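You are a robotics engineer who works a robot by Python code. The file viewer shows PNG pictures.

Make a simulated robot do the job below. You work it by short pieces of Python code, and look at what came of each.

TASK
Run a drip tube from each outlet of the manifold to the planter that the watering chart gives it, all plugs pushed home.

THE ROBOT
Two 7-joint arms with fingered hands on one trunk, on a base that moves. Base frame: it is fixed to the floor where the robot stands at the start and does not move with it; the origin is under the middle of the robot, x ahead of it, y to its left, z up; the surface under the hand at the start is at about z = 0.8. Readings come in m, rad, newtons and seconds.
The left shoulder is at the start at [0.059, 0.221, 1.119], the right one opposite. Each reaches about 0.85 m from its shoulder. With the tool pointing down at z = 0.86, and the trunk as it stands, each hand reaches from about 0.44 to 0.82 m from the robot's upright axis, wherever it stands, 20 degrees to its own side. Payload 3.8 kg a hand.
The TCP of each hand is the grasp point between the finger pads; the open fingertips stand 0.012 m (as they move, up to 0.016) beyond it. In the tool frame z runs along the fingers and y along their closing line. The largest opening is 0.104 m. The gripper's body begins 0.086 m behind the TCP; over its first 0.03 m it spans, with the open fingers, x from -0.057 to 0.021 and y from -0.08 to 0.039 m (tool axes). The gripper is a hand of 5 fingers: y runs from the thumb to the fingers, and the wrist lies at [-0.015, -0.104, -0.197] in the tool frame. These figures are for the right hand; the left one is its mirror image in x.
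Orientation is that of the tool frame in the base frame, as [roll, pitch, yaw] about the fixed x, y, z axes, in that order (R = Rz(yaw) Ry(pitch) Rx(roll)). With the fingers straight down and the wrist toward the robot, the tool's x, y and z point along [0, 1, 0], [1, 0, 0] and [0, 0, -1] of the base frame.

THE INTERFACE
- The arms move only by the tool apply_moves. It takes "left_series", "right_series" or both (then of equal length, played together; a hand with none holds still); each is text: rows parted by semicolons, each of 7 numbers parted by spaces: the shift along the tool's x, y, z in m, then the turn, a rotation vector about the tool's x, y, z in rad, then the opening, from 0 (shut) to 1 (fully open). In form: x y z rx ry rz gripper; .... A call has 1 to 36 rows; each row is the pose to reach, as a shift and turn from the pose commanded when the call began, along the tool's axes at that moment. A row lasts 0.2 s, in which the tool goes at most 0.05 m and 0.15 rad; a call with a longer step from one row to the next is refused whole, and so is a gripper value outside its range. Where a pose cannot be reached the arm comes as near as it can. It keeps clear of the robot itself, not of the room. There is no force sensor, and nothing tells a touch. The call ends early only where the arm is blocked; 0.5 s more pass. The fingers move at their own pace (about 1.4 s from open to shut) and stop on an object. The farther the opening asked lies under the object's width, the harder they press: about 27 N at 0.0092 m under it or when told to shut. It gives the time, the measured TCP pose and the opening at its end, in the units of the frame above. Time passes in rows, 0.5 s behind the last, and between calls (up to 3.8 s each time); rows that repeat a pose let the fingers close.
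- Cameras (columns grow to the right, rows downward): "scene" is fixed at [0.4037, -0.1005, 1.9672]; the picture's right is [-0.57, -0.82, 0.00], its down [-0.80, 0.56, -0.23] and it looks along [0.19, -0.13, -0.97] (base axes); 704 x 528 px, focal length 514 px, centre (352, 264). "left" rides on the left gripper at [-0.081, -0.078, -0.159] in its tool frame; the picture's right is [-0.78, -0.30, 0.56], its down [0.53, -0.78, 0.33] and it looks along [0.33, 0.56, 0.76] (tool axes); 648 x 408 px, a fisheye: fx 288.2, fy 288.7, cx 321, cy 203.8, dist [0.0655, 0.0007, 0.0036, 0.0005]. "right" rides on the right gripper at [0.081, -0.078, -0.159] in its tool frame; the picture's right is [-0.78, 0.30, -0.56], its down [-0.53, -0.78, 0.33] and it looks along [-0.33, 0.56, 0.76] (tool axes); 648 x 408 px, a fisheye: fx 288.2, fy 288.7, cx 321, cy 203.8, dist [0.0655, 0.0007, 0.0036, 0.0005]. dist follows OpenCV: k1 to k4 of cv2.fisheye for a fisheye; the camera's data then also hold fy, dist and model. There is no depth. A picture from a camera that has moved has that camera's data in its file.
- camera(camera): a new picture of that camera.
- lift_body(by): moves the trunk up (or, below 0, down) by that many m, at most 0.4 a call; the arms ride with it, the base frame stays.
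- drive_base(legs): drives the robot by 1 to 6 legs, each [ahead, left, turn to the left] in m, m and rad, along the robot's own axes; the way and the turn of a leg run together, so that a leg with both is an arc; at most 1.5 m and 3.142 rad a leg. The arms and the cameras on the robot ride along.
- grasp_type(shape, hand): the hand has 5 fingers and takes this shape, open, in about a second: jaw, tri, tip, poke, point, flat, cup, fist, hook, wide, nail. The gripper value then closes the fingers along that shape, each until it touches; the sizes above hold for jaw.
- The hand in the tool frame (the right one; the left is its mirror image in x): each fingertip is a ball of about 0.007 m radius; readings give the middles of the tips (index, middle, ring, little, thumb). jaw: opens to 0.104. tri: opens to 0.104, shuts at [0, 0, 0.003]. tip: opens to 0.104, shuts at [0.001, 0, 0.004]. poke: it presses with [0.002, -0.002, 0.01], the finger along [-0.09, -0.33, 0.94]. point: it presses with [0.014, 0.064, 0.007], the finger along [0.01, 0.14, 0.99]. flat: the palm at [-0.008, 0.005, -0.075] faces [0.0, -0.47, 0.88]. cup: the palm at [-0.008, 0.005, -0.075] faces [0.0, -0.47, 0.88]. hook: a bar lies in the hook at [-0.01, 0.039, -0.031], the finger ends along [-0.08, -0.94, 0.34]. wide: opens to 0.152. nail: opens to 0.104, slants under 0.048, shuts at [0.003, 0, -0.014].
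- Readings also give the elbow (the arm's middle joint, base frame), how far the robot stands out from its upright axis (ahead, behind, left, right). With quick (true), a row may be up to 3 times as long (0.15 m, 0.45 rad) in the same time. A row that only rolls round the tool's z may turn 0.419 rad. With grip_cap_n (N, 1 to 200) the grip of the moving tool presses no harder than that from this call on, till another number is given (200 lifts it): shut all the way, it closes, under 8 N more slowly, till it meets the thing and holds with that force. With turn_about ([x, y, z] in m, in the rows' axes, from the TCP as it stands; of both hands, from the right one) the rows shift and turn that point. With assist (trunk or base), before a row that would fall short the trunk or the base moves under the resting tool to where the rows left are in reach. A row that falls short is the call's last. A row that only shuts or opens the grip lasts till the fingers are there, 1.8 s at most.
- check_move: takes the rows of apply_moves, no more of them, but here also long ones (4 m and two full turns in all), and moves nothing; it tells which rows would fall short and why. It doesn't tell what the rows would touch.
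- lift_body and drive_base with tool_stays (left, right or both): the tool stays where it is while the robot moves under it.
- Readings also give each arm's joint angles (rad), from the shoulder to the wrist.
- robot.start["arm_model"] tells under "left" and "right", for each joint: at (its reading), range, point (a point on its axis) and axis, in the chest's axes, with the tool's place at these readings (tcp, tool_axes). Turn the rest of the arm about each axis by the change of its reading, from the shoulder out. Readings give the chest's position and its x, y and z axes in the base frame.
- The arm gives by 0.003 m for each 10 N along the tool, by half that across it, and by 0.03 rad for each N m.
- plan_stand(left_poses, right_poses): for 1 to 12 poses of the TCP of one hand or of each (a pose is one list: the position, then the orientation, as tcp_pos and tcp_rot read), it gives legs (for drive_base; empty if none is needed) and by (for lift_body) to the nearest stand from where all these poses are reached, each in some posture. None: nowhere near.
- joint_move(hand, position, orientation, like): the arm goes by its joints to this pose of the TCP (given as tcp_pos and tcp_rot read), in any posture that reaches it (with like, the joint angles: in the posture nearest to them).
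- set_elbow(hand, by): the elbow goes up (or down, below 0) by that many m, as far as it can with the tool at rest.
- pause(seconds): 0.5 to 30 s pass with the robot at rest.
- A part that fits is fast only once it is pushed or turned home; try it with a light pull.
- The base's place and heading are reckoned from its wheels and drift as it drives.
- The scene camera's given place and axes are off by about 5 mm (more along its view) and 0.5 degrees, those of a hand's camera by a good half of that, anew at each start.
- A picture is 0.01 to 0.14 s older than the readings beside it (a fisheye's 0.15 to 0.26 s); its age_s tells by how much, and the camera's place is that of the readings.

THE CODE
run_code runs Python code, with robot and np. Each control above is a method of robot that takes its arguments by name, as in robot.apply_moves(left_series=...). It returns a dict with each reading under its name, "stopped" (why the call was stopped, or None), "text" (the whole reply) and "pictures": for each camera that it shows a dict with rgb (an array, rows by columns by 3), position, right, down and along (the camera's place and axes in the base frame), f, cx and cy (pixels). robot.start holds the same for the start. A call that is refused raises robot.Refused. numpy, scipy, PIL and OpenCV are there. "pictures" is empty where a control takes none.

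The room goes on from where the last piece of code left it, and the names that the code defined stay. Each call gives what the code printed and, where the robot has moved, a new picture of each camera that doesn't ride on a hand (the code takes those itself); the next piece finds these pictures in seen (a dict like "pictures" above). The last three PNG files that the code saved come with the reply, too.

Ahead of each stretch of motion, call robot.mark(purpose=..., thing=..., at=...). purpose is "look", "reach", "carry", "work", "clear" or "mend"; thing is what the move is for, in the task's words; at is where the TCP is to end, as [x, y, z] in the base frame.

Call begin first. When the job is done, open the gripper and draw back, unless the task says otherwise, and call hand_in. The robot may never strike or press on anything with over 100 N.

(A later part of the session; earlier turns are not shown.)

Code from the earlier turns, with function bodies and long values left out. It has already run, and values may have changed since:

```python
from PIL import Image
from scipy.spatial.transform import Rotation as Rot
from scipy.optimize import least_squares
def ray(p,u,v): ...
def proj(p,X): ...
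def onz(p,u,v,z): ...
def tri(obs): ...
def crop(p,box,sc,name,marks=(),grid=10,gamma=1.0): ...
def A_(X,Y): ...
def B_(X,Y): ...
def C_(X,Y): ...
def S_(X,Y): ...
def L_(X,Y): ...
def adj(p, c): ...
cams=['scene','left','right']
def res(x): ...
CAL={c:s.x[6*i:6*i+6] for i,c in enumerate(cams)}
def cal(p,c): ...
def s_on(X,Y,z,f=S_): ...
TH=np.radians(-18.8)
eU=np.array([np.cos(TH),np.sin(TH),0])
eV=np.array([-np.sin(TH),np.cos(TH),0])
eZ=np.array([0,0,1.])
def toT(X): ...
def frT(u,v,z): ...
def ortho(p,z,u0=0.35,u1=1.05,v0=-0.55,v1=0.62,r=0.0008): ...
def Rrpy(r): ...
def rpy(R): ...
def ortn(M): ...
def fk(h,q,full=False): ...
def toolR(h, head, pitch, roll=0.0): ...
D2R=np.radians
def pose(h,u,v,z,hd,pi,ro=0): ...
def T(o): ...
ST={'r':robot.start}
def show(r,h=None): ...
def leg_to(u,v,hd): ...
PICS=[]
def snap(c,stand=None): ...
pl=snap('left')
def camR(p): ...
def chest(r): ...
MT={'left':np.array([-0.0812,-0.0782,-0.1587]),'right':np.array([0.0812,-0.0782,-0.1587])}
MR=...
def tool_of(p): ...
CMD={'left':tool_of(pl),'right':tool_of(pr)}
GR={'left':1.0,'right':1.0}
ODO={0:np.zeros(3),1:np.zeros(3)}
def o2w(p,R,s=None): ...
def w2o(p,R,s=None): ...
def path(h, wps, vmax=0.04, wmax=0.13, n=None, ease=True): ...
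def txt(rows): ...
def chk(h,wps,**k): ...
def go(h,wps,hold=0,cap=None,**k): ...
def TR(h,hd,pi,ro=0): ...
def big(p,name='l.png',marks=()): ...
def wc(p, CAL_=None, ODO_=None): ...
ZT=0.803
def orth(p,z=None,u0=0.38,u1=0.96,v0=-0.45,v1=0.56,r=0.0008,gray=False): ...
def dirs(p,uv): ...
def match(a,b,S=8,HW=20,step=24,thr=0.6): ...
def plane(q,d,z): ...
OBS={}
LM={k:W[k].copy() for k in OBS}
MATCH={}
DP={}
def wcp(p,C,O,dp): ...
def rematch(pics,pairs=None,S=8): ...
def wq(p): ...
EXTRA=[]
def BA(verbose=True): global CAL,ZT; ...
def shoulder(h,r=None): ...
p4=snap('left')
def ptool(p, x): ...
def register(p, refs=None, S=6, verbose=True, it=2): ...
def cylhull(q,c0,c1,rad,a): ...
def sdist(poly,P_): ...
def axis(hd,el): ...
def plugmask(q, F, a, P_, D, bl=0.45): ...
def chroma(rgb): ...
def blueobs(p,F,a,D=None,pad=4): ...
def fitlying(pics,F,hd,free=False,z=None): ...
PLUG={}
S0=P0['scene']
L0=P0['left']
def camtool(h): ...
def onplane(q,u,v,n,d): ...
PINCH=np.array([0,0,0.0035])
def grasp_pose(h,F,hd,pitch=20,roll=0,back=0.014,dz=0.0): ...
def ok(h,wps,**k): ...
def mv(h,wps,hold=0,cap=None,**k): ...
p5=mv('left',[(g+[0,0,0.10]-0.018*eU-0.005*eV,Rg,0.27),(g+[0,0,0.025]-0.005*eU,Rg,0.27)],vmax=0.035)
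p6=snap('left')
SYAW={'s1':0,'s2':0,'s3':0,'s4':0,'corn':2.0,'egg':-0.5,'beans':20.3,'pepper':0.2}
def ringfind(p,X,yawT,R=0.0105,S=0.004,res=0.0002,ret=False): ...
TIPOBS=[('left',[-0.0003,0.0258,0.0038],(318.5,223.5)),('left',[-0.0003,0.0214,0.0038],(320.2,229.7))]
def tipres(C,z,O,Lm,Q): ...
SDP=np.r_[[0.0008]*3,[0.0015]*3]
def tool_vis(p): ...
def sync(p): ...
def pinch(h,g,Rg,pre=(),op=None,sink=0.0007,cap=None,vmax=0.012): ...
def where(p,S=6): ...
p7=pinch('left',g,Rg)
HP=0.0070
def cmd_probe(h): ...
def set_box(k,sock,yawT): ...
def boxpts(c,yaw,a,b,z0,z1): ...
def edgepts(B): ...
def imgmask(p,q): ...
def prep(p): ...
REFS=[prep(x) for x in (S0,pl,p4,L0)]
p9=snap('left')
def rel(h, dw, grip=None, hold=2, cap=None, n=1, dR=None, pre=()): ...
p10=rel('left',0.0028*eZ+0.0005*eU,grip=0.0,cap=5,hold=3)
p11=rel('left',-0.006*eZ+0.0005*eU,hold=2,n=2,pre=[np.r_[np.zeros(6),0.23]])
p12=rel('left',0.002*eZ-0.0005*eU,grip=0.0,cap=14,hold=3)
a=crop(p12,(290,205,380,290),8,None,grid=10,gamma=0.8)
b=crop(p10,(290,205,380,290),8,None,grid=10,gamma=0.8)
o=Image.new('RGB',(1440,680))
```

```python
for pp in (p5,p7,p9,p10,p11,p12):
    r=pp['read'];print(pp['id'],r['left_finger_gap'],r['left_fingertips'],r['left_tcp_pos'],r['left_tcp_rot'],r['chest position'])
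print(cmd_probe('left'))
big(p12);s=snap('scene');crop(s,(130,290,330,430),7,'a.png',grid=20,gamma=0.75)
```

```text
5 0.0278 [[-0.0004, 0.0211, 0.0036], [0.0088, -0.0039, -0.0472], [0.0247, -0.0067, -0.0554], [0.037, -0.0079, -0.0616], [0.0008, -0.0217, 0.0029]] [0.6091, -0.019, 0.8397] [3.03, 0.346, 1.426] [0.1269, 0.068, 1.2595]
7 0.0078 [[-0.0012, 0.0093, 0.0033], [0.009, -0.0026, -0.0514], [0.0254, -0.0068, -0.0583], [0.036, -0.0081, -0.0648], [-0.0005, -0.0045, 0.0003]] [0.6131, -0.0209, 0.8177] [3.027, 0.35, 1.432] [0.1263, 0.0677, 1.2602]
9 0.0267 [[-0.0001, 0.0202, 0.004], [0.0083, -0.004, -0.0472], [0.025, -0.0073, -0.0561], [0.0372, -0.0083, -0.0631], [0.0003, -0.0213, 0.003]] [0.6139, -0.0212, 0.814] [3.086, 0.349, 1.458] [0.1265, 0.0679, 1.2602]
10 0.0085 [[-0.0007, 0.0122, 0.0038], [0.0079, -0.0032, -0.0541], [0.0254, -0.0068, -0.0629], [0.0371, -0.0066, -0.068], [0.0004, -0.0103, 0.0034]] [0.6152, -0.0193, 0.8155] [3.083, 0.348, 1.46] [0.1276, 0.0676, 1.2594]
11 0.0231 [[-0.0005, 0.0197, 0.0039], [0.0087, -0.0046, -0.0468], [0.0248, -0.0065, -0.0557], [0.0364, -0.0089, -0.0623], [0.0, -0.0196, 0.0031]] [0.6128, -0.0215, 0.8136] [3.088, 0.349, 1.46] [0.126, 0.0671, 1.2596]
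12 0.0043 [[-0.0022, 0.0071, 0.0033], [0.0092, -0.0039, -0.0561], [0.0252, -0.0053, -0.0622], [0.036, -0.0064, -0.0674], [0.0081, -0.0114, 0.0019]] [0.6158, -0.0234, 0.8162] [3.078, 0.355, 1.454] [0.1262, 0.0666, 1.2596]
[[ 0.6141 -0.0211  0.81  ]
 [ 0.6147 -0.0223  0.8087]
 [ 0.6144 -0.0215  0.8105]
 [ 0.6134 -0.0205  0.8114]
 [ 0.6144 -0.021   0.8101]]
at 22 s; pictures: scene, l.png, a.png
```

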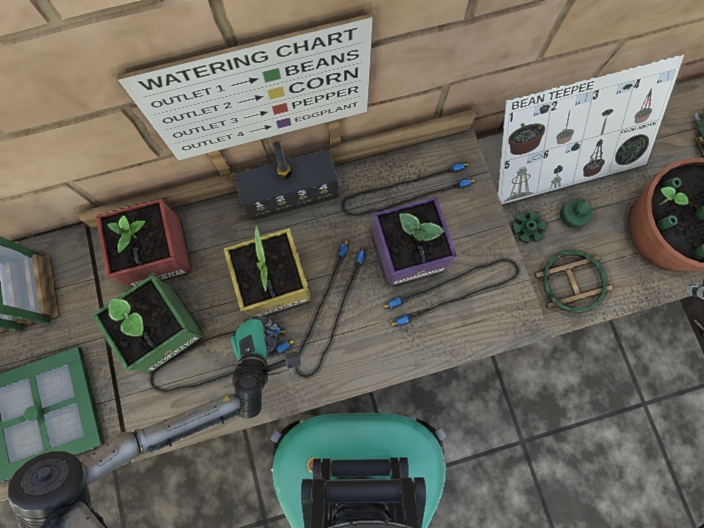

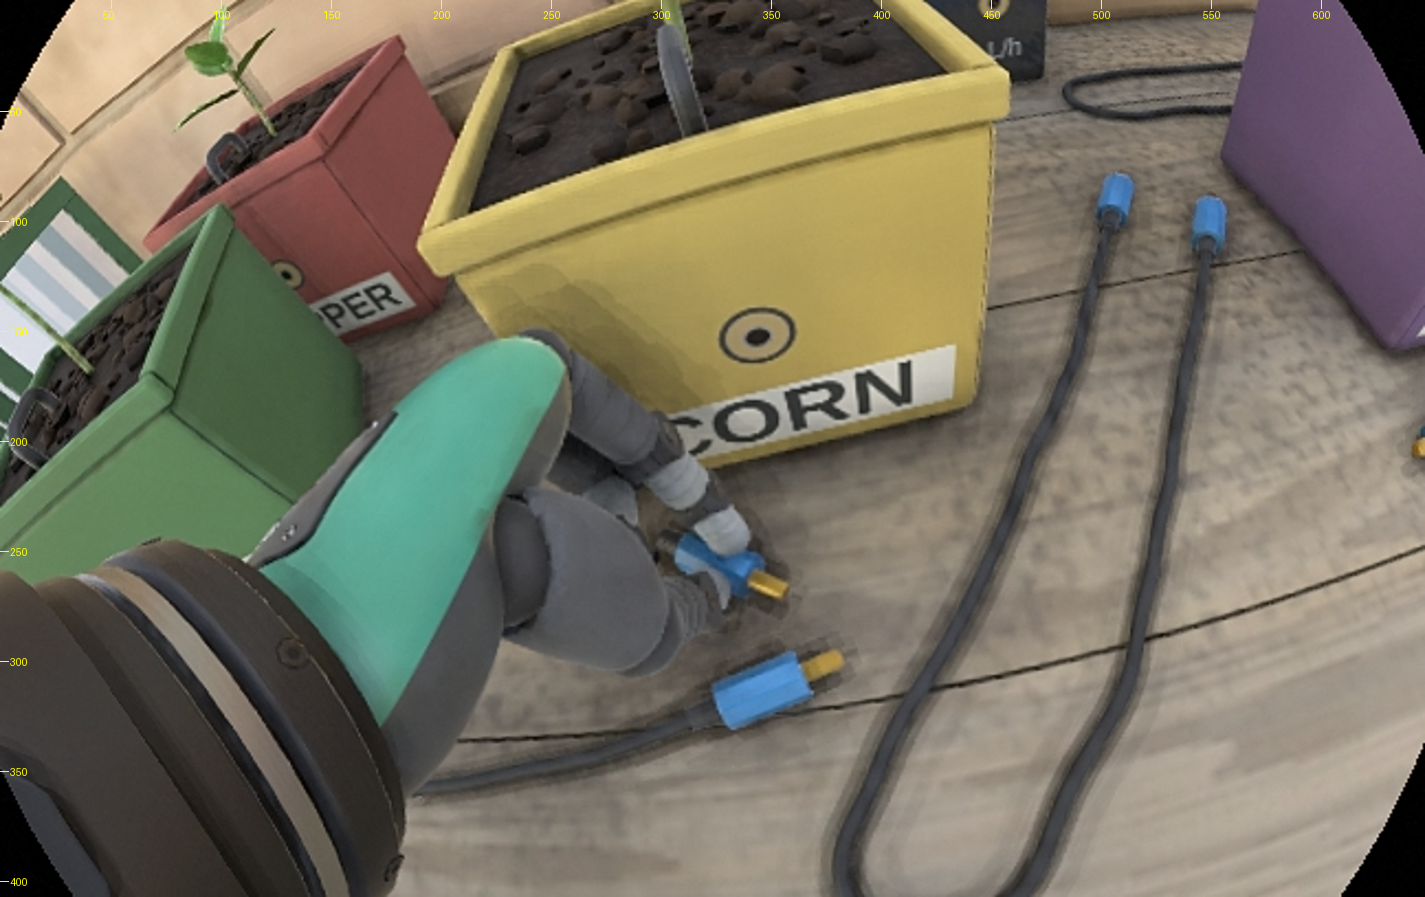

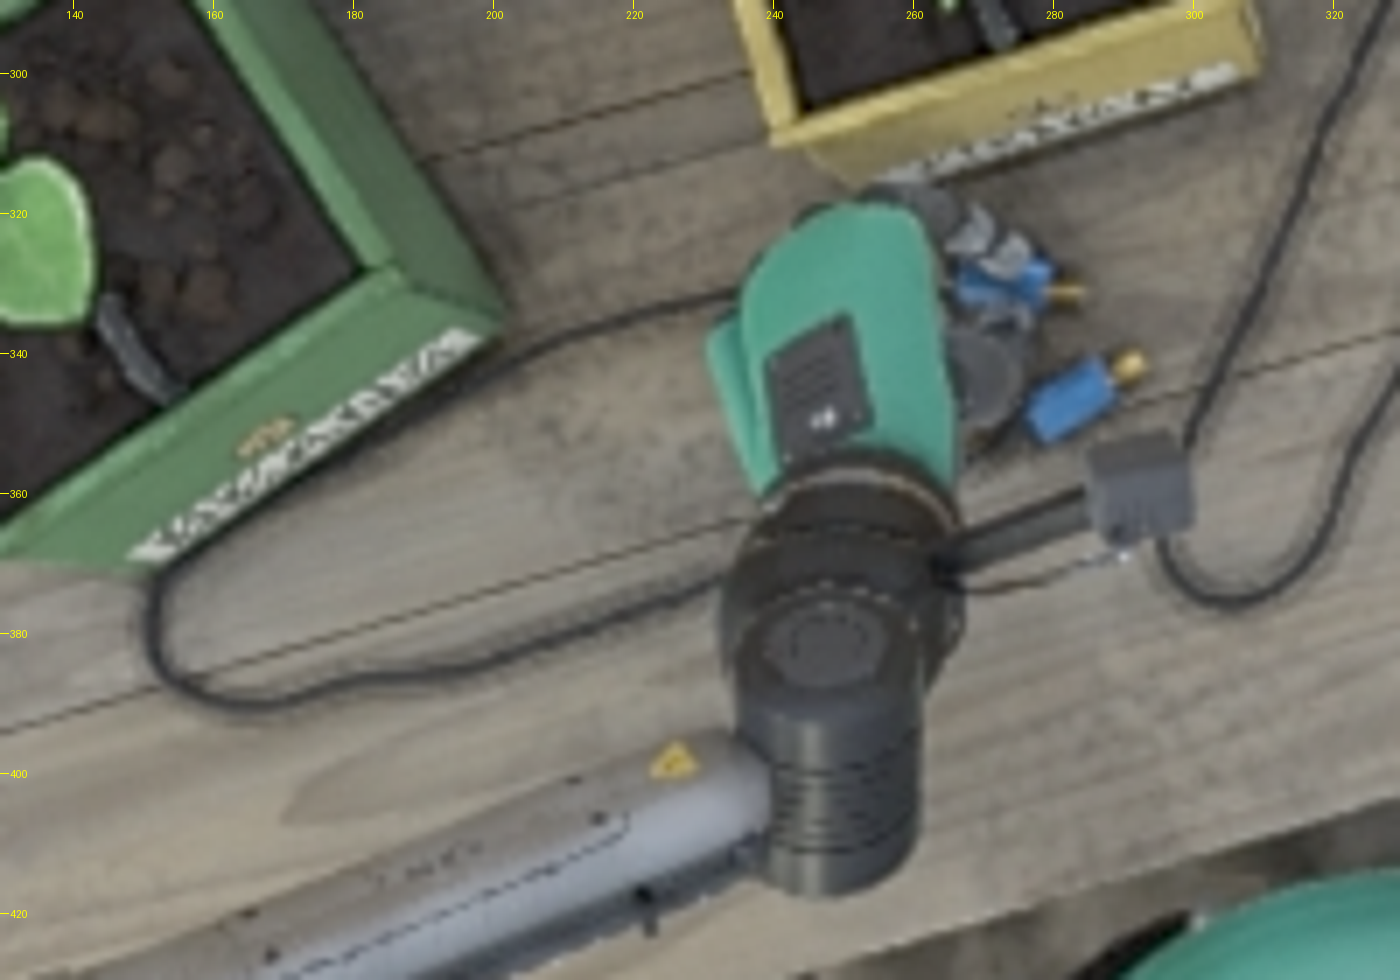

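```python
GR['left']=0.30
p13=rel('left',0.004*eZ,hold=3,n=1);where(p13)
crop(p13,(270,190,400,335),8,'b.png',grid=10,gamma=0.8)
```

```text
pic 14 t 23.2 stopped None tcp [0.6141, -0.0206, 0.8154] gap 0.034 tips [0.0, 0.0233, 0.0042] [0.0005, -0.0244, 0.0017] []
reg 14 n 322 dp [-0.61 -1.12 -0.25 -0.36 -0.92 -0.88] sd [0.18 0.13 0.15 0.45 0.68 0.42]
  seen tcpT [0.5857 0.1733 0.8164] off cmd (T,mm) [-1.7  -1.13  2.77] mrad(tool) [-3.6 -0.4 -7.8]
at 23 s; pictures: scene, b.png
```

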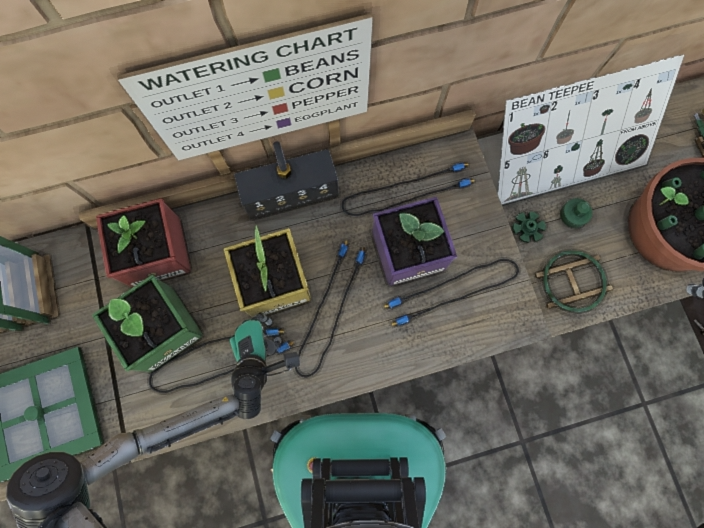

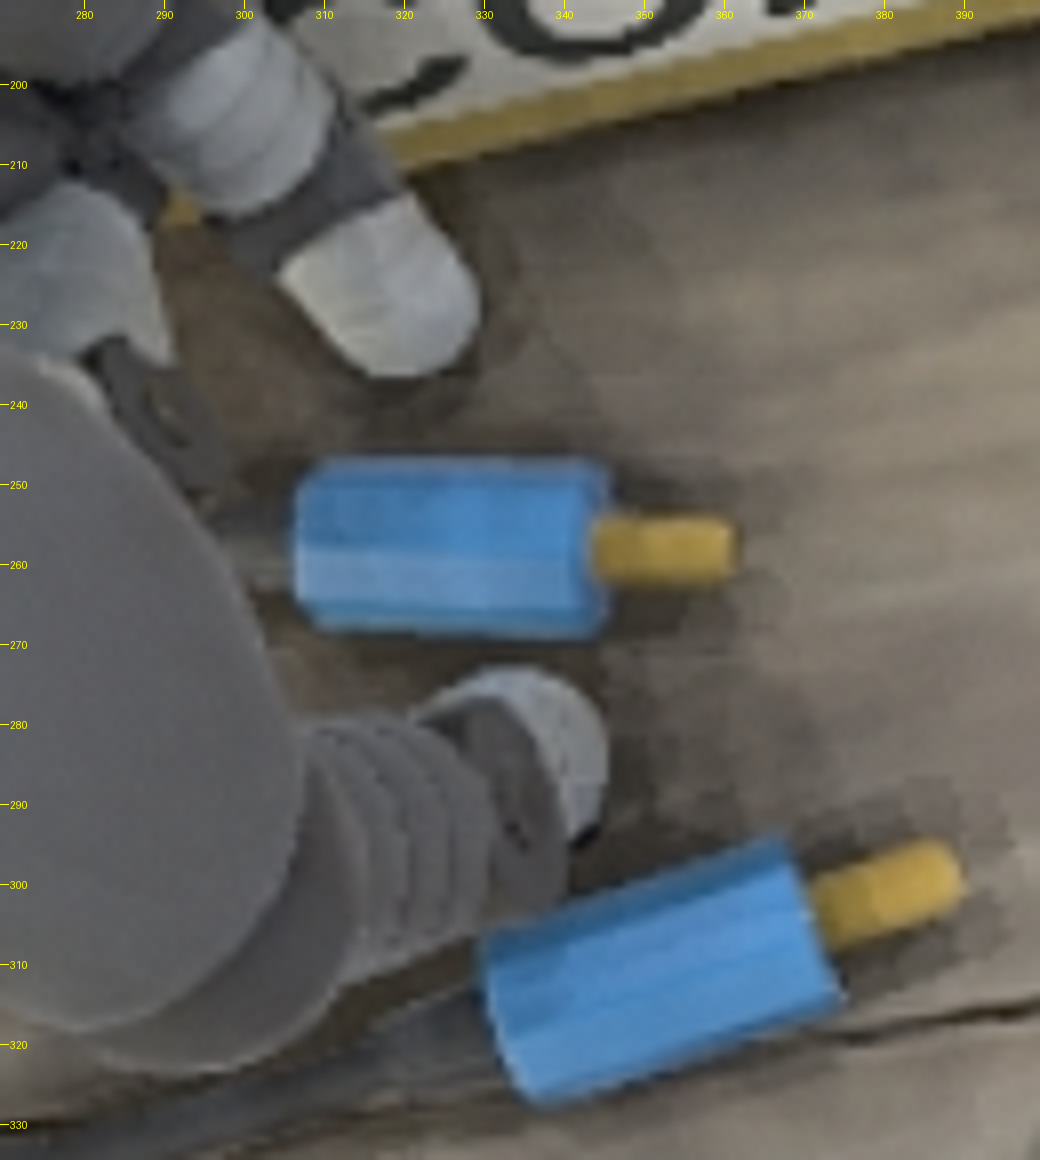

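```python
for k in('A1','A2'):
    F,hd=PLUG[k]
    if k=='A1': hd=TH+D2R(-98);F=F-0.005*eU
    for it in range(2): F,hd,dm=fitlying([p13],F,hd,z=ZT+HP)
    PLUG[k]=(F,hd);print(k,toT(F),np.degrees(hd-TH))
cp,cR=o2w(*CMD['left'])
robot.mark(purpose='mend',thing='plug of the tube for the beans',at=[float(x) for x in frT(0.55,0.172,0.86)])
p15=mv('left',[(cp+0.022*eZ-0.004*eU,cR),(frT(0.55,0.172,0.86),TR('left',-90,18,-2))],vmax=0.025)
r=robot.grasp_type(shape='nail',hand='left');ST['r']=r;GR['left']=1.0;print(r['left_fingertips'],r['left_finger_gap'])
p16=snap('left');p16['read']=r;where(p16);big(p16)
```

```text
A1 [0.5836 0.1626 0.808 ] -101.90483864892887
A2 [0.5481 0.1484 0.808 ] -79.4000339019027
pic 15 rows 4 t 25.1 stopped None tcpT [0.5465 0.1721 0.8608] err(tool,mm) [-0.21 -3.43 -0.93] mrad [-1.9  1.7  0.8] gap 0.0354
  q [1.175, 1.208, -1.866, 2.213, 0.134, -0.913, 1.993] elbowT [0.3719 0.5325 1.1936] chest [0.1278, 0.0676, 1.2584] tips [0.0, 0.0233, 0.0042] [0.0005, -0.0244, 0.0017]
[[-0.0005, 0.0541, 0.004], [0.0081, -0.0047, -0.0479], [0.025, -0.0073, -0.0544], [0.0359, -0.008, -0.0621], [0.0002, -0.0593, 0.0023]] 0.0952
reg 16 n 555 dp [ 0.43 -1.26 -0.34 -0.28 -0.29 -0.74] sd [0.12 0.1  0.1  0.23 0.4  0.26]
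  seen tcpT [0.5473 0.1713 0.8611] off cmd (T,mm) [-2.74 -0.68  1.08] mrad(tool) [-1.9  1.6 -0.4]
at 26 s; pictures: scene, l.png
```

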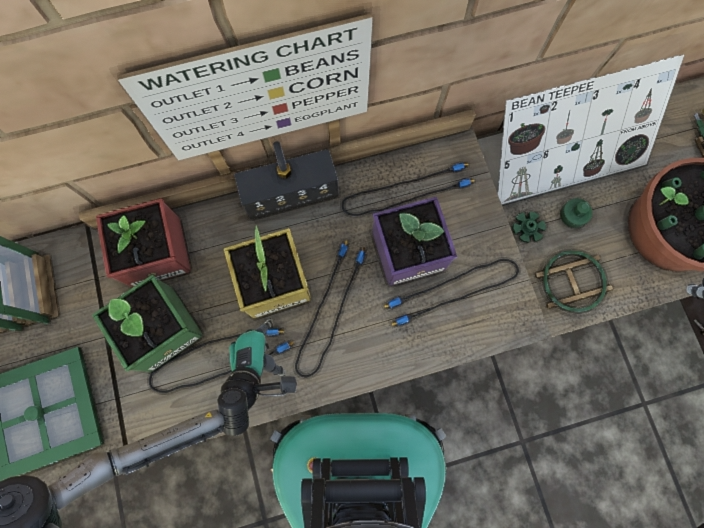

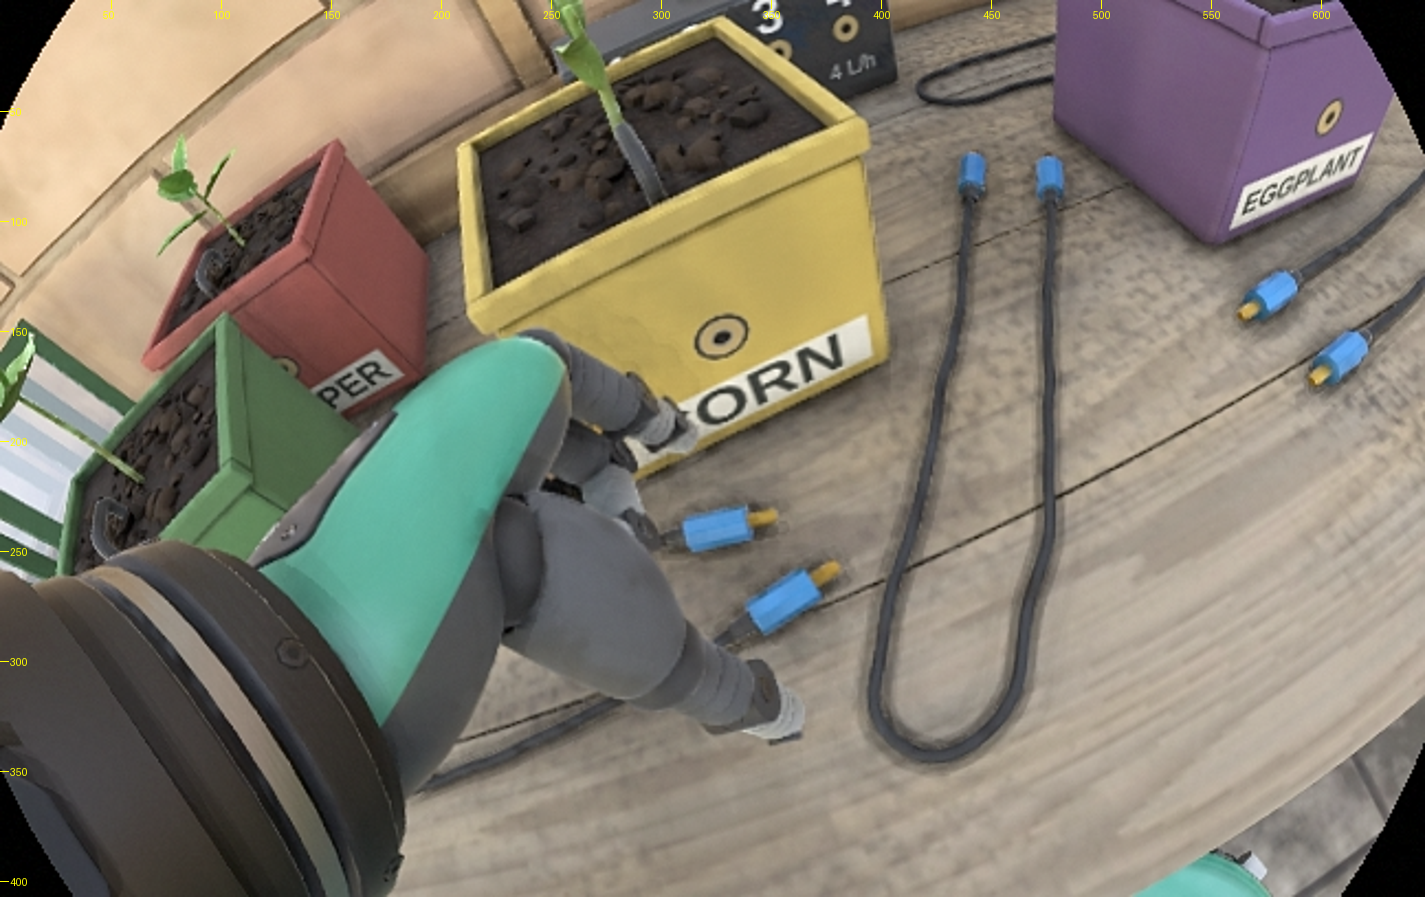

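```python
rows,(P_,R_)=path('left',[(frT(0.572,0.175,0.845),TR('left',-88,18,-2),0.24)],n=4)
for r_,g_ in zip(rows,(0.6,0.3,0.24,0.24)): r_[6]=g_
rows+=[rows[-1]]*2
r=robot.apply_moves(left_series=txt(rows));ST['r']=r;CMD['left']=(P_[-1],R_[-1]);GR['left']=0.24
p17=snap('left');p17['read']=r;print(r['left_fingertips'],r['left_finger_gap']);where(p17)
crop(p17,(235,140,400,335),6.5,'b.png',grid=10,gamma=0.75,marks=[ptool(p17,t) for t in r['left_fingertips']])
```

```text
[[-0.0031, 0.0203, -0.0142], [0.0081, -0.0047, -0.0479], [0.025, -0.0073, -0.0544], [0.0359, -0.008, -0.0621], [-0.0021, -0.0215, -0.0145]] 0.0276
reg 17 n 437 dp [-0.27 -1.52  1.14 -1.3  -0.36 -2.28] sd [0.18 0.12 0.14 0.28 0.7  0.41]
  seen tcpT [0.5708 0.1732 0.8463] off cmd (T,mm) [-1.18 -1.78  1.27] mrad(tool) [-0.7  2.1  0.3]
at 30 s; pictures: scene, b.png
```

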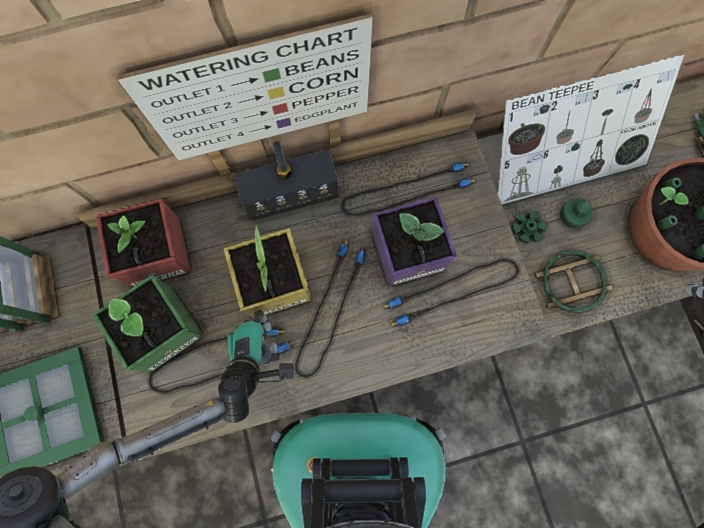

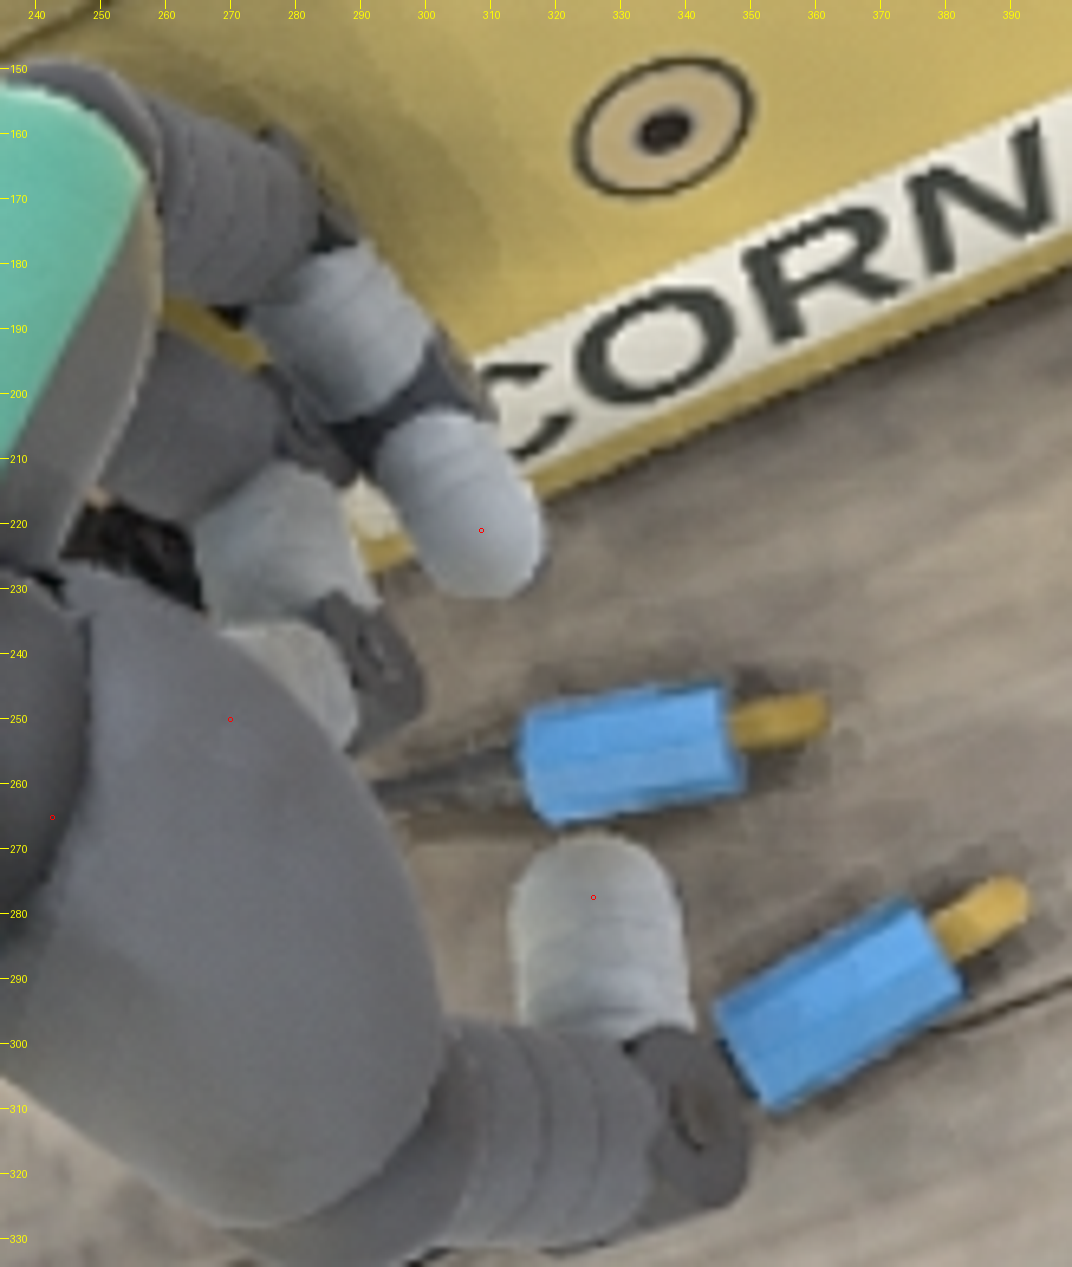

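```python
o=Image.new('RGB',(1500,1100))
for i,pp in enumerate((p4,p15,p13,p11,p10,p12)):
    tips=pp['read']['left_fingertips']
    o.paste(crop(pp,(280,200,380,310),5,None,grid=10,gamma=0.7,marks=[ptool(pp,t) for t in (tips[0],tips[4])]),((i%3)*500,(i//3)*550))
o.save('a.png')
CL=camtool('left')
for nm,uv in (('thumb IP pin',(340.5,313)),('index DIP pin',(304,197)),('index PIP pin',(284,171)),('mid DIP pin',(292,241)),('mid PIP pin',(282,205))):
    print(nm,[onplane(CL,*uv,[1,0,0],x).round(4) for x in (0.002,-0.004,-0.010,-0.016)])
```

```text
thumb IP pin [array([ 0.002 , -0.0425, -0.0037]), array([-0.004 , -0.0453, -0.015 ]), array([-0.01  , -0.0481, -0.0264]), array([-0.016 , -0.0509, -0.0378])]
index DIP pin [array([0.002 , 0.052 , 0.0008]), array([-0.004 ,  0.0425, -0.0108]), array([-0.01  ,  0.0329, -0.0225]), array([-0.016 ,  0.0233, -0.0342])]
index PIP pin [array([ 0.002 ,  0.0701, -0.0172]), array([-0.004 ,  0.0592, -0.0276]), array([-0.01  ,  0.0484, -0.038 ]), array([-0.016 ,  0.0375, -0.0484])]
mid DIP pin [array([ 0.002 ,  0.0021, -0.0329]), array([-0.004 , -0.0039, -0.0421]), array([-0.01  , -0.0098, -0.0514]), array([-0.016 , -0.0158, -0.0607])]
mid PIP pin [array([ 0.002 ,  0.0299, -0.0327]), array([-0.004 ,  0.0219, -0.042 ]), array([-0.01  ,  0.0139, -0.0513]), array([-0.016 ,  0.0059, -0.0605])]
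at 30 s; pictures: a.png
```

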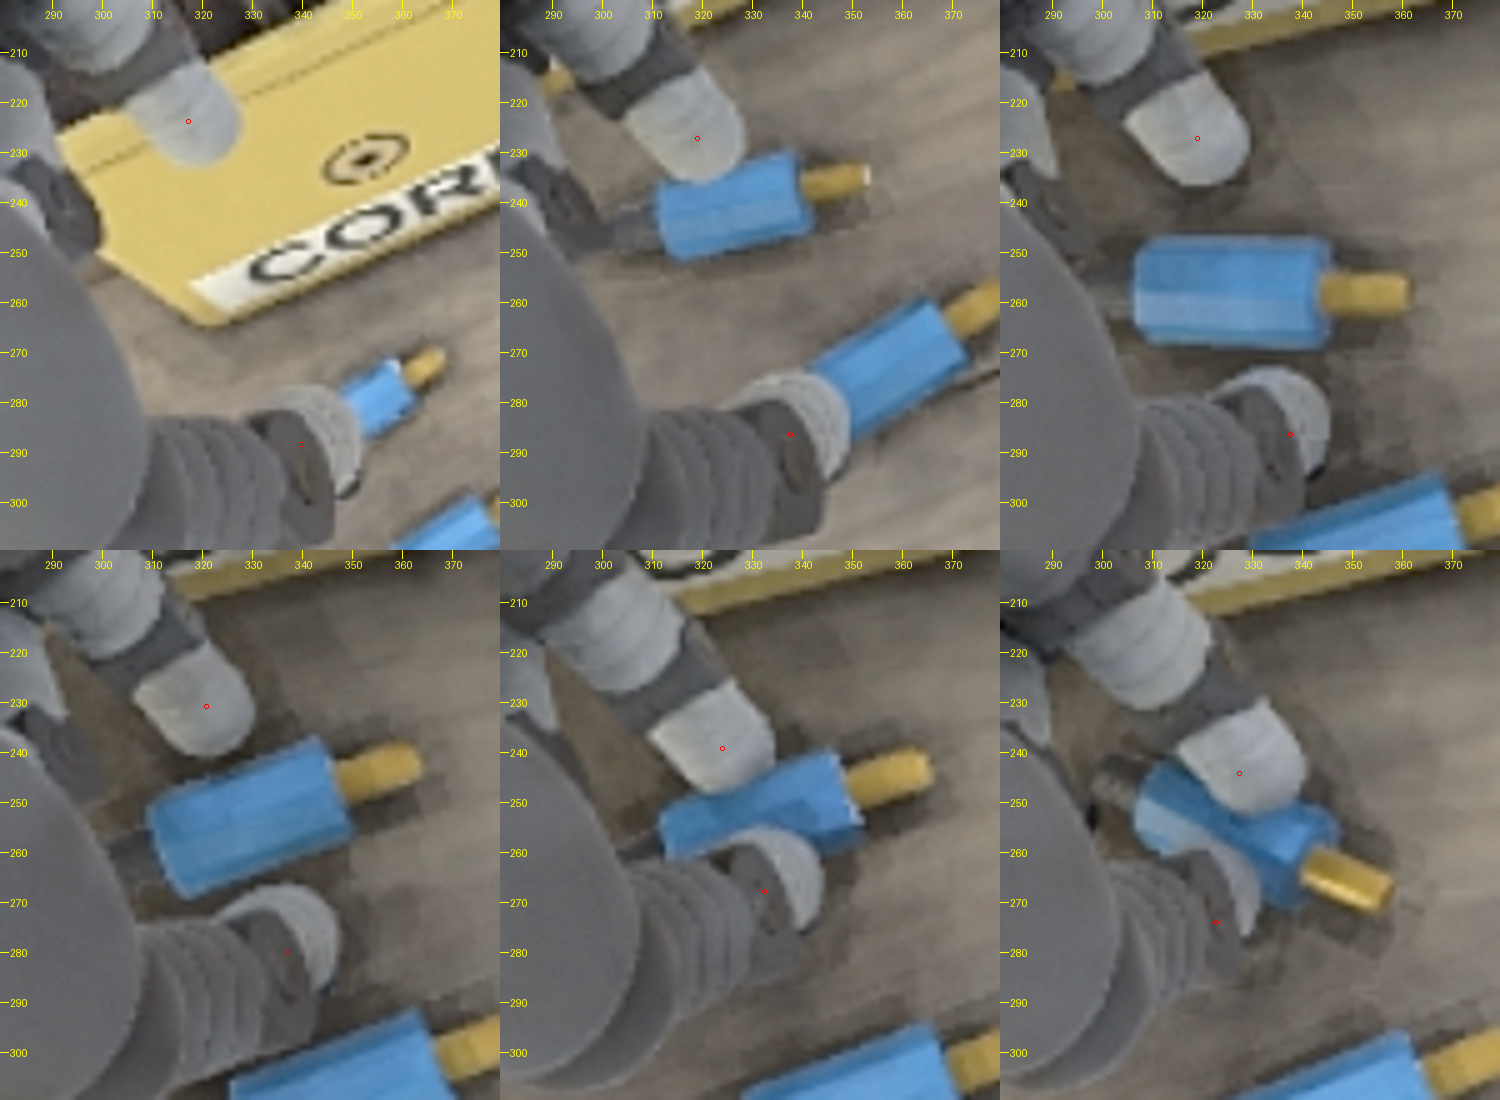

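```python
def enh(p,box,sc,lo,hi):
    a=p['rgb'].astype(float).mean(2);x0,y0,x1,y1=box
    sub=a[y0:y1,x0:x1];l,h=np.percentile(sub,lo),np.percentile(sub,hi)
    g=((a-l)/(h-l)).clip(0,1)*255
    q=dict(p);q['rgb']=np.repeat(g[...,None],3,2).astype(np.uint8);return crop(q,box,sc,None,grid=10)
o=Image.new('RGB',(1500,1200))
for i,pp in enumerate((p6,p11,p10,p13)):
    o.paste(enh(pp,(295,205,420,305),6,1,85),((i%2)*750,(i//2)*600))
o.save('a.png')
```

```text
at 30 s; pictures: a.png
```

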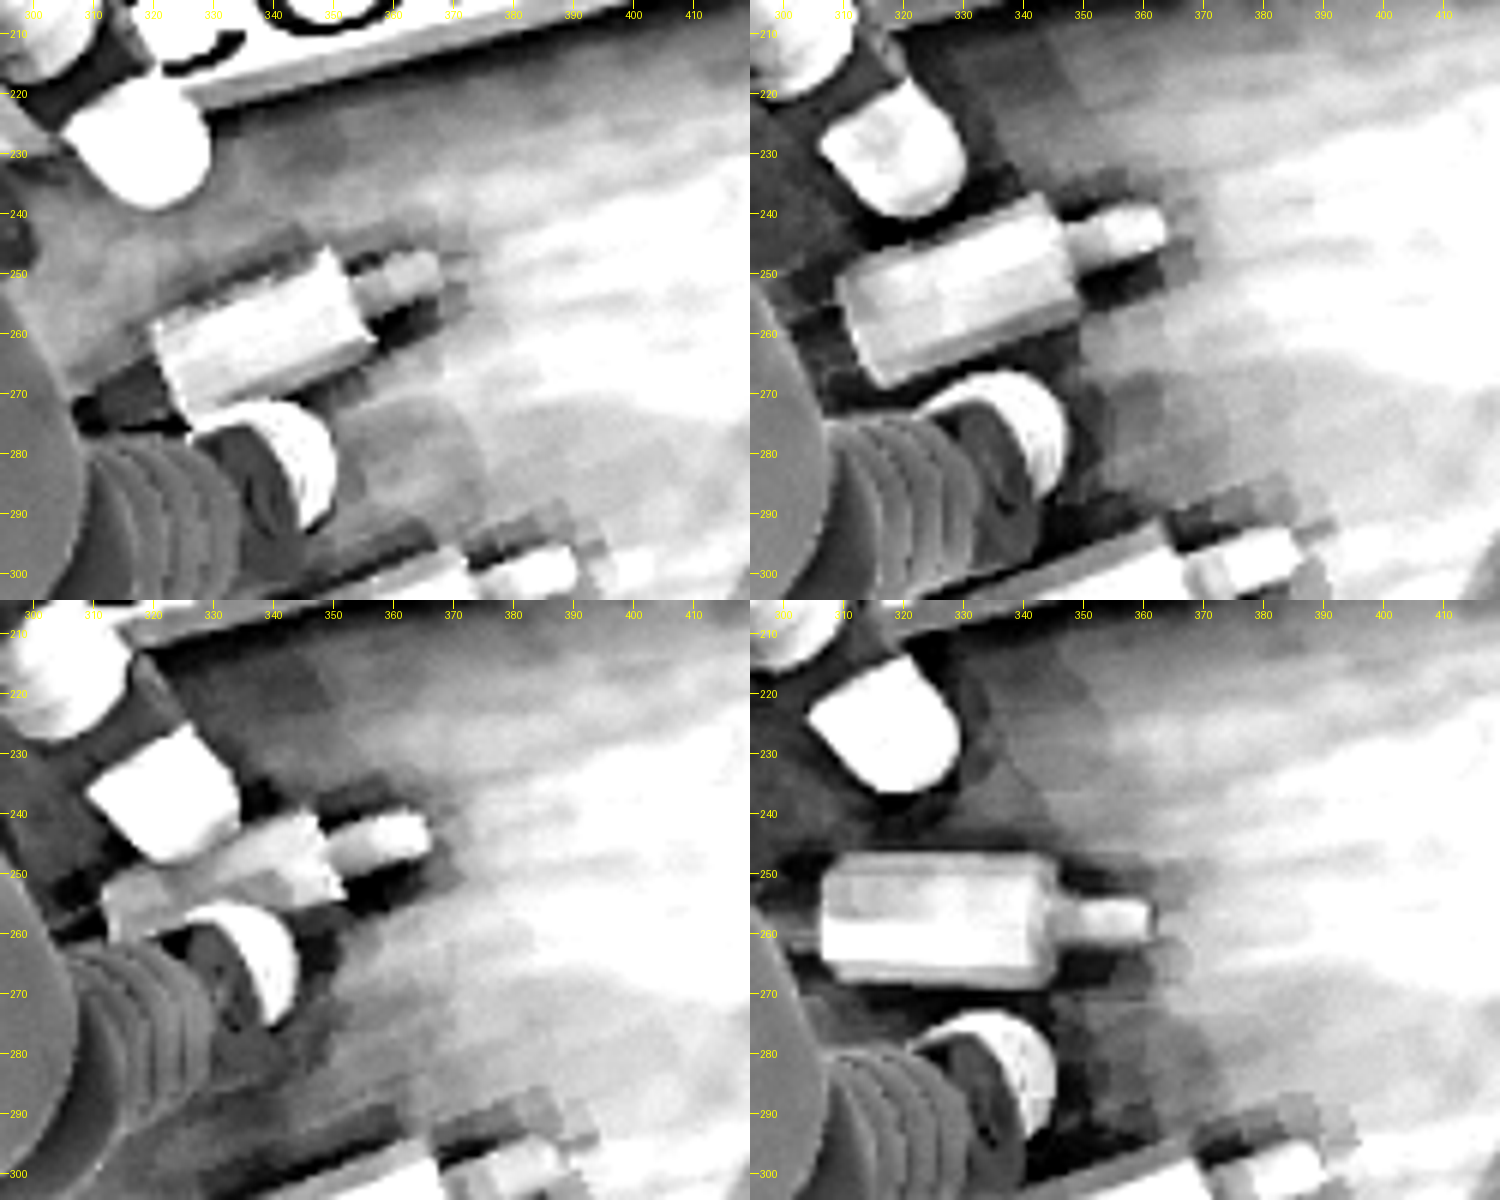

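```python
LOOSE={3:2,4:3,5:3,6:3,8:3,15:3}
import types
def BA(verbose=True,nfev=10):
    global CAL,ZT
    ms=[m for m in MATCH.values() if m];ln=list(OBS);st=[s for s in ODO if s>0]
    pics={}
    for m in ms: pics[m['a']['id']]=m['a'];pics[m['b']['id']]=m['b']
    for k in ln:
        for o in OBS[k]: pics[o[0]['id']]=o[0]
    hp=[i for i in pics if pics[i]['cam']!='scene']
    def unpack(x):
        C={c:x[6*i:6*i+6] for i,c in enumerate(cams)};z=x[18];n=19
        O={0:np.zeros(3)}
        for s in st: O[s]=x[n:n+3];n+=3
        Lm=dict(zip(ln,x[n:n+3*len(ln)].reshape(-1,3)));n+=3*len(ln)
        dp=dict(zip(hp,x[n:].reshape(-1,6)))
        return C,z,O,Lm,dp
    h0={i:wq(p)['position'][2]-ZT for i,p in pics.items()}
    def res(x,parts=False):
        C,z,O,Lm,dp=unpack(x);Q={i:wcp(p,C,O,dp) for i,p in pics.items()};r=[]
        for m in ms:
            ia,ib=m['a']['id'],m['b']['id']
            sc=np.sqrt(h0[ia]*h0[ib]/((Q[ia]['position'][2]-z)*(Q[ib]['position'][2]-z)))
            e=(plane(Q[ia],m['da'],z)-plane(Q[ib],m['db'],z))[:,:2]*sc
            e=np.einsum('nij,nj->ni',m['L'],e);nn=np.linalg.norm(e,axis=1)[:,None]+1e-9
            r.append((0.5*e*np.sqrt(np.log1p(nn**2))/nn).ravel())
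        r2=[(proj(Q[p['id']],Lm[k])-[u,v])/s for k in ln for p,u,v,s in OBS[k]]
        if parts: return r,r2
        r3=[x[0:3]/np.array([.005,.005,.008]),x[3:6]/.009,x[6:9]/np.array([.003,.003,.005]),x[9:12]/.006,x[12:15]/np.array([.003,.003,.005]),x[15:18]/.006]+[O[s]/0.03 for s in st]+[dp[i]/SDP/LOOSE.get(i,1) for i in hp]
        for grp in (['s1','s2','s3','s4'],[k for k in ln if k[:3] in('cor','egg','bea','pep')]):
            zz=np.array([Lm[k][2] for k in grp]);r3.append((zz-zz.mean())/0.0001)
        for f in EXTRA: r3.append(f(C,z,O,Lm,Q))
        return np.concatenate(r+r2+r3)
    x0=np.concatenate([CAL[c] for c in cams]+[[ZT]]+[ODO[s] for s in st]+[LM[k] for k in ln]+[DP.get(i,np.zeros(6)) for i in hp])
    s=least_squares(res,x0,x_scale=0.001,max_nfev=nfev)
    C,z,O,Lm,dp=unpack(s.x);CAL=C;ZT=z;ODO.update(O);LM.update(Lm);DP.update(dp)
    cov=np.linalg.inv(s.jac.T@s.jac);sd=np.sqrt(np.diag(cov))
    if verbose:
        print('cost',round(s.cost,1),'n',len(s.fun),'ZT',round(ZT,5),'+-',round(sd[18]*1000,2))
        for i,c in enumerate(cams): print(c,np.round(CAL[c]*1000,2),'+-',np.round(sd[6*i:6*i+6]*1000,2))
        print('ODO',{s_:np.round(ODO[s_]*1000,2) for s_ in st})
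        print('DP',{i:np.round(dp[i]*1000,1).tolist() for i in hp[-6:]})
        r,r2=res(s.x,True);n=0
        for k in ln:
            print(k,toT(LM[k]),[round(float(np.linalg.norm(r2[n+j])*o[3]),2) for j,o in enumerate(OBS[k])]);n+=len(OBS[k])
    return s
def addpic(p,socks=(),refs=None):
    b=prep(p)
    for a in refs or REFS:
        if a['p']['id']!=p['id']: MATCH[(a['p']['id'],p['id'])]=match(a,b,S=3)
    for k in socks:
        f_=ringfind(p,LM[k],SYAW[k])
        if f_ and f_[1]>0.6: OBS[k].append((p,f_[0][0],f_[0][1],0.2))
        else: print('no ring',k,f_)
def contact_res(C,z,O,Lm,Q):
    c=dict(PICS[0]);c['position']=MT['left'];c['right'],c['down'],c['along']=MR['left'].T;c=adj(c,C['left'])
    q=Q[9];R=camR(q)@camR(c).T;tp=q['position']-R@c['position']
    return np.array([(tp[2]-0.0110-z)/0.0007])
addpic(p9,['corn']);addpic(p16,['corn','egg','s4']);addpic(p17,['corn'])
TIPOBS.append(('left',[-0.003,0.0205,-0.0143],(308,221)))
EXTRA[:]=[tipres,contact_res];BA()
REFS=[prep(x) for x in (S0,pl,p4,L0)]
for k in('corn','egg','beans'): set_box(k,LM[k],SYAW[k])
for k in('A1','A2'):
    F,hd,dm=fitlying([p16,p17],*PLUG[k],True);print(k,toT(F),np.degrees(hd-TH),dm,F[2]-ZT)
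    F,hd,dm=fitlying([p17],F,hd,z=ZT+HP);PLUG[k]=(F,hd);print(k,toT(F),np.degrees(hd-TH))
print(toT(tool_vis(p9)[0]),toT(tool_vis(p17)[0]),toT(o2w(*CMD['left'])[0]))
```

```text
cost 343.2 n 11013 ZT 0.80291 +- 0.82
scene [-2.07 -1.36 -3.27  1.68  0.77 -2.59] +- [1.43 1.35 1.97 0.93 1.17 2.29]
left [-0.54  0.85 -7.16 -2.32 -1.82 -3.47] +- [0.6  0.57 0.94 1.04 1.17 1.78]
right [ 2.01  0.33  3.   -1.4  -2.4   0.93] +- [1.24 1.15 1.23 1.61 1.28 1.9 ]
ODO {1: array([-2.86, -3.32, -4.45])}
DP {3: [-0.5, 1.7, 0.9, -0.4, 0.9, 0.5], 4: [0.2, 1.1, -0.9, -0.1, -2.1, 0.4], 6: [-0.2, -0.6, 0.9, 0.2, -0.6, 1.0], 9: [0.5, 0.2, -0.9, 0.5, -0.9, -1.1], 16: [0.5, -0.5, -0.1, -0.1, -0.3, 0.1], 17: [-0.3, -0.7, 1.4, -1.1, -0.3, -1.5]}
s1 [0.8587 0.1275 0.8578] [0.4, 0.08, 0.03]
s2 [0.8588 0.0776 0.8578] [0.3, 0.04, 0.09]
s3 [0.8587 0.0274 0.8578] [0.36, 0.06, 0.04, 0.02, 0.03]
s4 [ 0.8589 -0.0227  0.8579] [0.35, 0.07, 0.09, 0.07, 0.03, 0.04, 0.06, 0.07]
corn [0.6288 0.1407 0.8659] [0.07, 0.08, 0.05, 0.04, 0.11, 0.03, 0.04, 0.06]
egg [ 0.614  -0.1783  0.8659] [0.34, 0.08, 0.09, 0.16, 0.11, 0.04, 0.06, 0.05]
beans [0.5955 0.3915 0.8659] [0.53, 0.03, 0.06]
A1 [0.5827 0.1616 0.8091] -102.05131818986483 [0.0076 0.0258] 0.006150414674031324
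A1 [0.5824 0.1619 0.8099] -101.98901602216907
A2 [0.5476 0.1468 0.8085] -79.56886969951923 [0.0074 0.0266] 0.005588637081058168
A2 [0.5471 0.1473 0.8099] -79.34933997192404
[0.5864 0.1725 0.8142] [0.5714 0.1724 0.8457] [0.573  0.1738 0.845 ]
at 30 s; pictures: none, as the robot has not moved
```

```python
robot.mark(purpose='mend',thing='plug of the tube for the beans',at=[0.61,-0.02,0.816])
mv('left',[(frT(0.555,0.175,0.848),TR('left',-92,19,-3))],vmax=0.02)
r=robot.grasp_type(shape='tip',hand='left');ST['r']=r;GR['left']=1.0
F,hd=PLUG['A1'];c=F-axis(hd,0)*0.0145
Rg=TR('left',-96,20,-4);g=c-Rg@PINCH;g[2]=0.8146;g=g-0.0005*eU+0.001*eV
wps=[(g+0.026*eZ-0.004*eU,Rg,0.26),(g,Rg,0.26)]
assert ok('left',wps,vmax=0.012)
rows,(P_,R_)=path('left',wps,vmax=0.012)
for r_ in rows: r_[6]=0.26
rows=[np.r_[np.zeros(6),0.45]]+rows+[rows[-1]]*2
r=robot.apply_moves(left_series=txt(rows));ST['r']=r;CMD['left']=(P_[-1],R_[-1]);GR['left']=0.26
p19=snap('left');p19['read']=r;print(r['stopped'],r['left_tcp_pos'],r['left_finger_gap']);where(p19)
f_=ringfind(p19,LM['corn'],SYAW['corn']);print(np.round(toT(f_[2]-LM['corn'])*1000,2))
F,hd,_=fitlying([p19],F,hd,z=ZT+HP);tp,tR=tool_vis(p19);print('plug in tool',tR.T@(F-axis(hd,0)*0.0145-tp),np.degrees(hd-TH))
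crop(p19,(270,190,400,335),8,'b.png',grid=10,gamma=0.8)
```

```text
pic 18 rows 2 t 30.6 stopped None tcpT [0.5522 0.1721 0.8501] err(tool,mm) [-3.52 -2.58 -1.12] mrad [ 1.9 -3.4 -1.5] gap 0.0253
  q [1.134, 1.216, -1.855, 2.171, 0.079, -0.827, 2.004] elbowT [0.3702 0.5326 1.1904] chest [0.1278, 0.0677, 1.2584] tips [-0.0019, 0.0197, -0.0134] [-0.0019, -0.02, -0.0157]
None [0.6106, -0.0157, 0.8152] 0.0263
reg 19 n 387 dp [-0.94  0.27  0.35 -0.27  1.41  0.34] sd [0.15 0.13 0.13 0.38 0.54 0.4 ]
  seen tcpT [0.582  0.1761 0.8158] off cmd (T,mm) [-2.78 -2.18  1.16] mrad(tool) [ 1.  -3.  -6.3]
[ 0.01 -0.15  0.06]
plug in tool [0.0021 0.0031 0.0057] -101.94375178825523
at 34 s; pictures: scene, b.png
```

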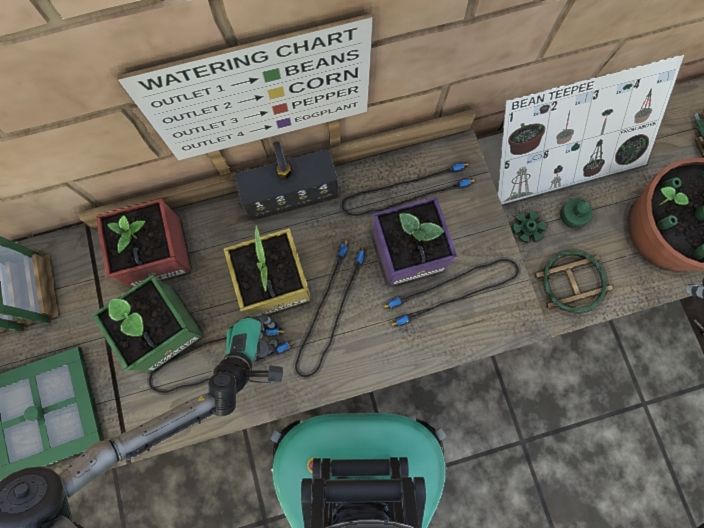

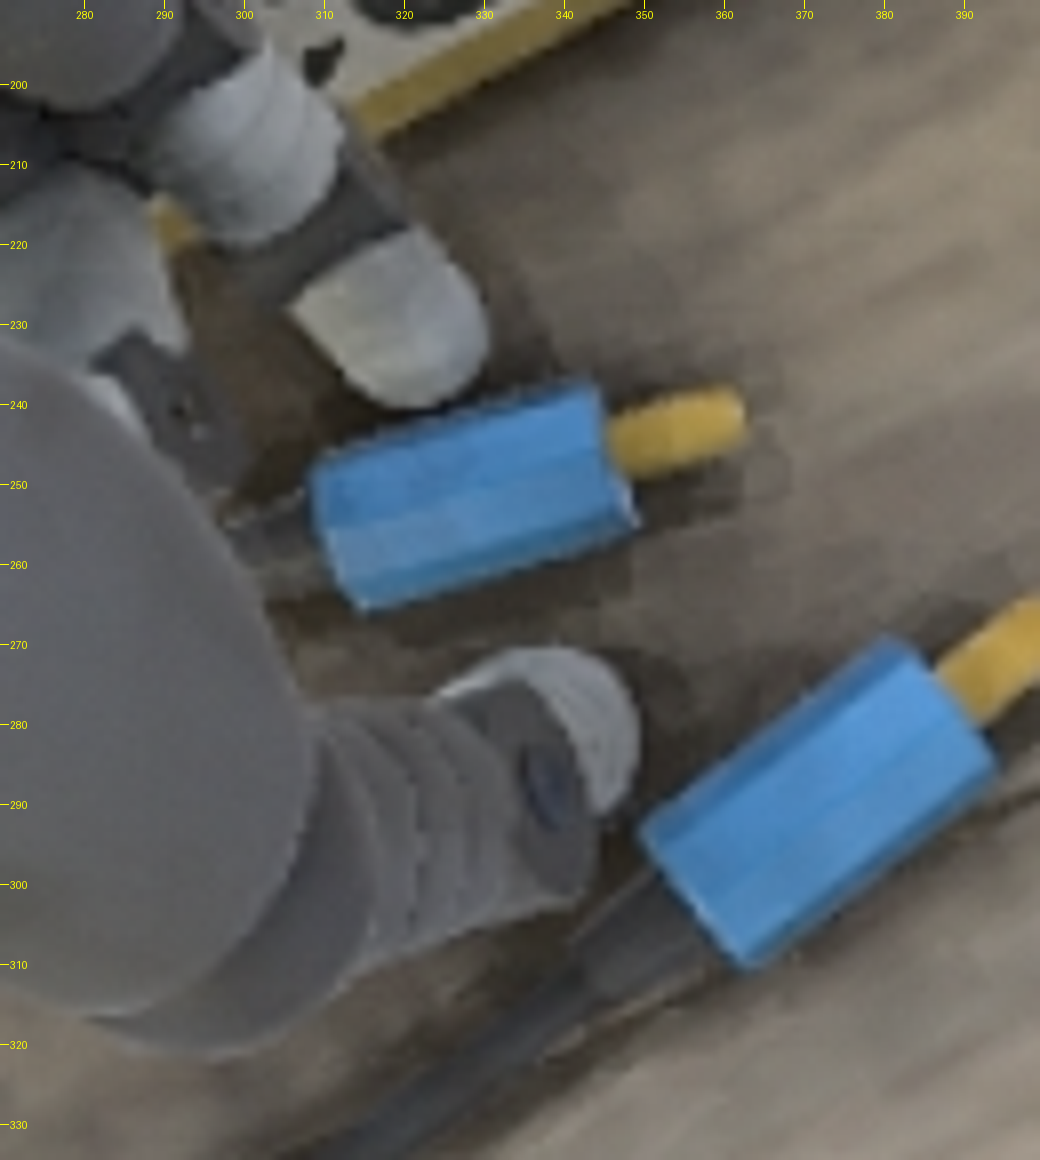

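```python
p20=rel('left',0.001*eU,grip=0.0,cap=7,hold=2);where(p20)
crop(p20,(280,205,390,300),10,'b.png',grid=10,gamma=0.8)
```

```text
pic 20 t 36.4 stopped None tcp [0.6132, -0.0159, 0.8177] gap 0.0057 tips [-0.0016, 0.0071, 0.0037] [-0.0003, -0.0135, 0.0023] []
reg 20 n 382 dp [ 0.06 -0.55 -0.51 -1.14  0.16  1.09] sd [0.15 0.13 0.12 0.37 0.53 0.41]
  seen tcpT [0.5837 0.1767 0.8177] off cmd (T,mm) [-2.08 -1.57  3.13] mrad(tool) [-1.  -3.6 -7.2]
at 36 s; pictures: scene, b.png
```

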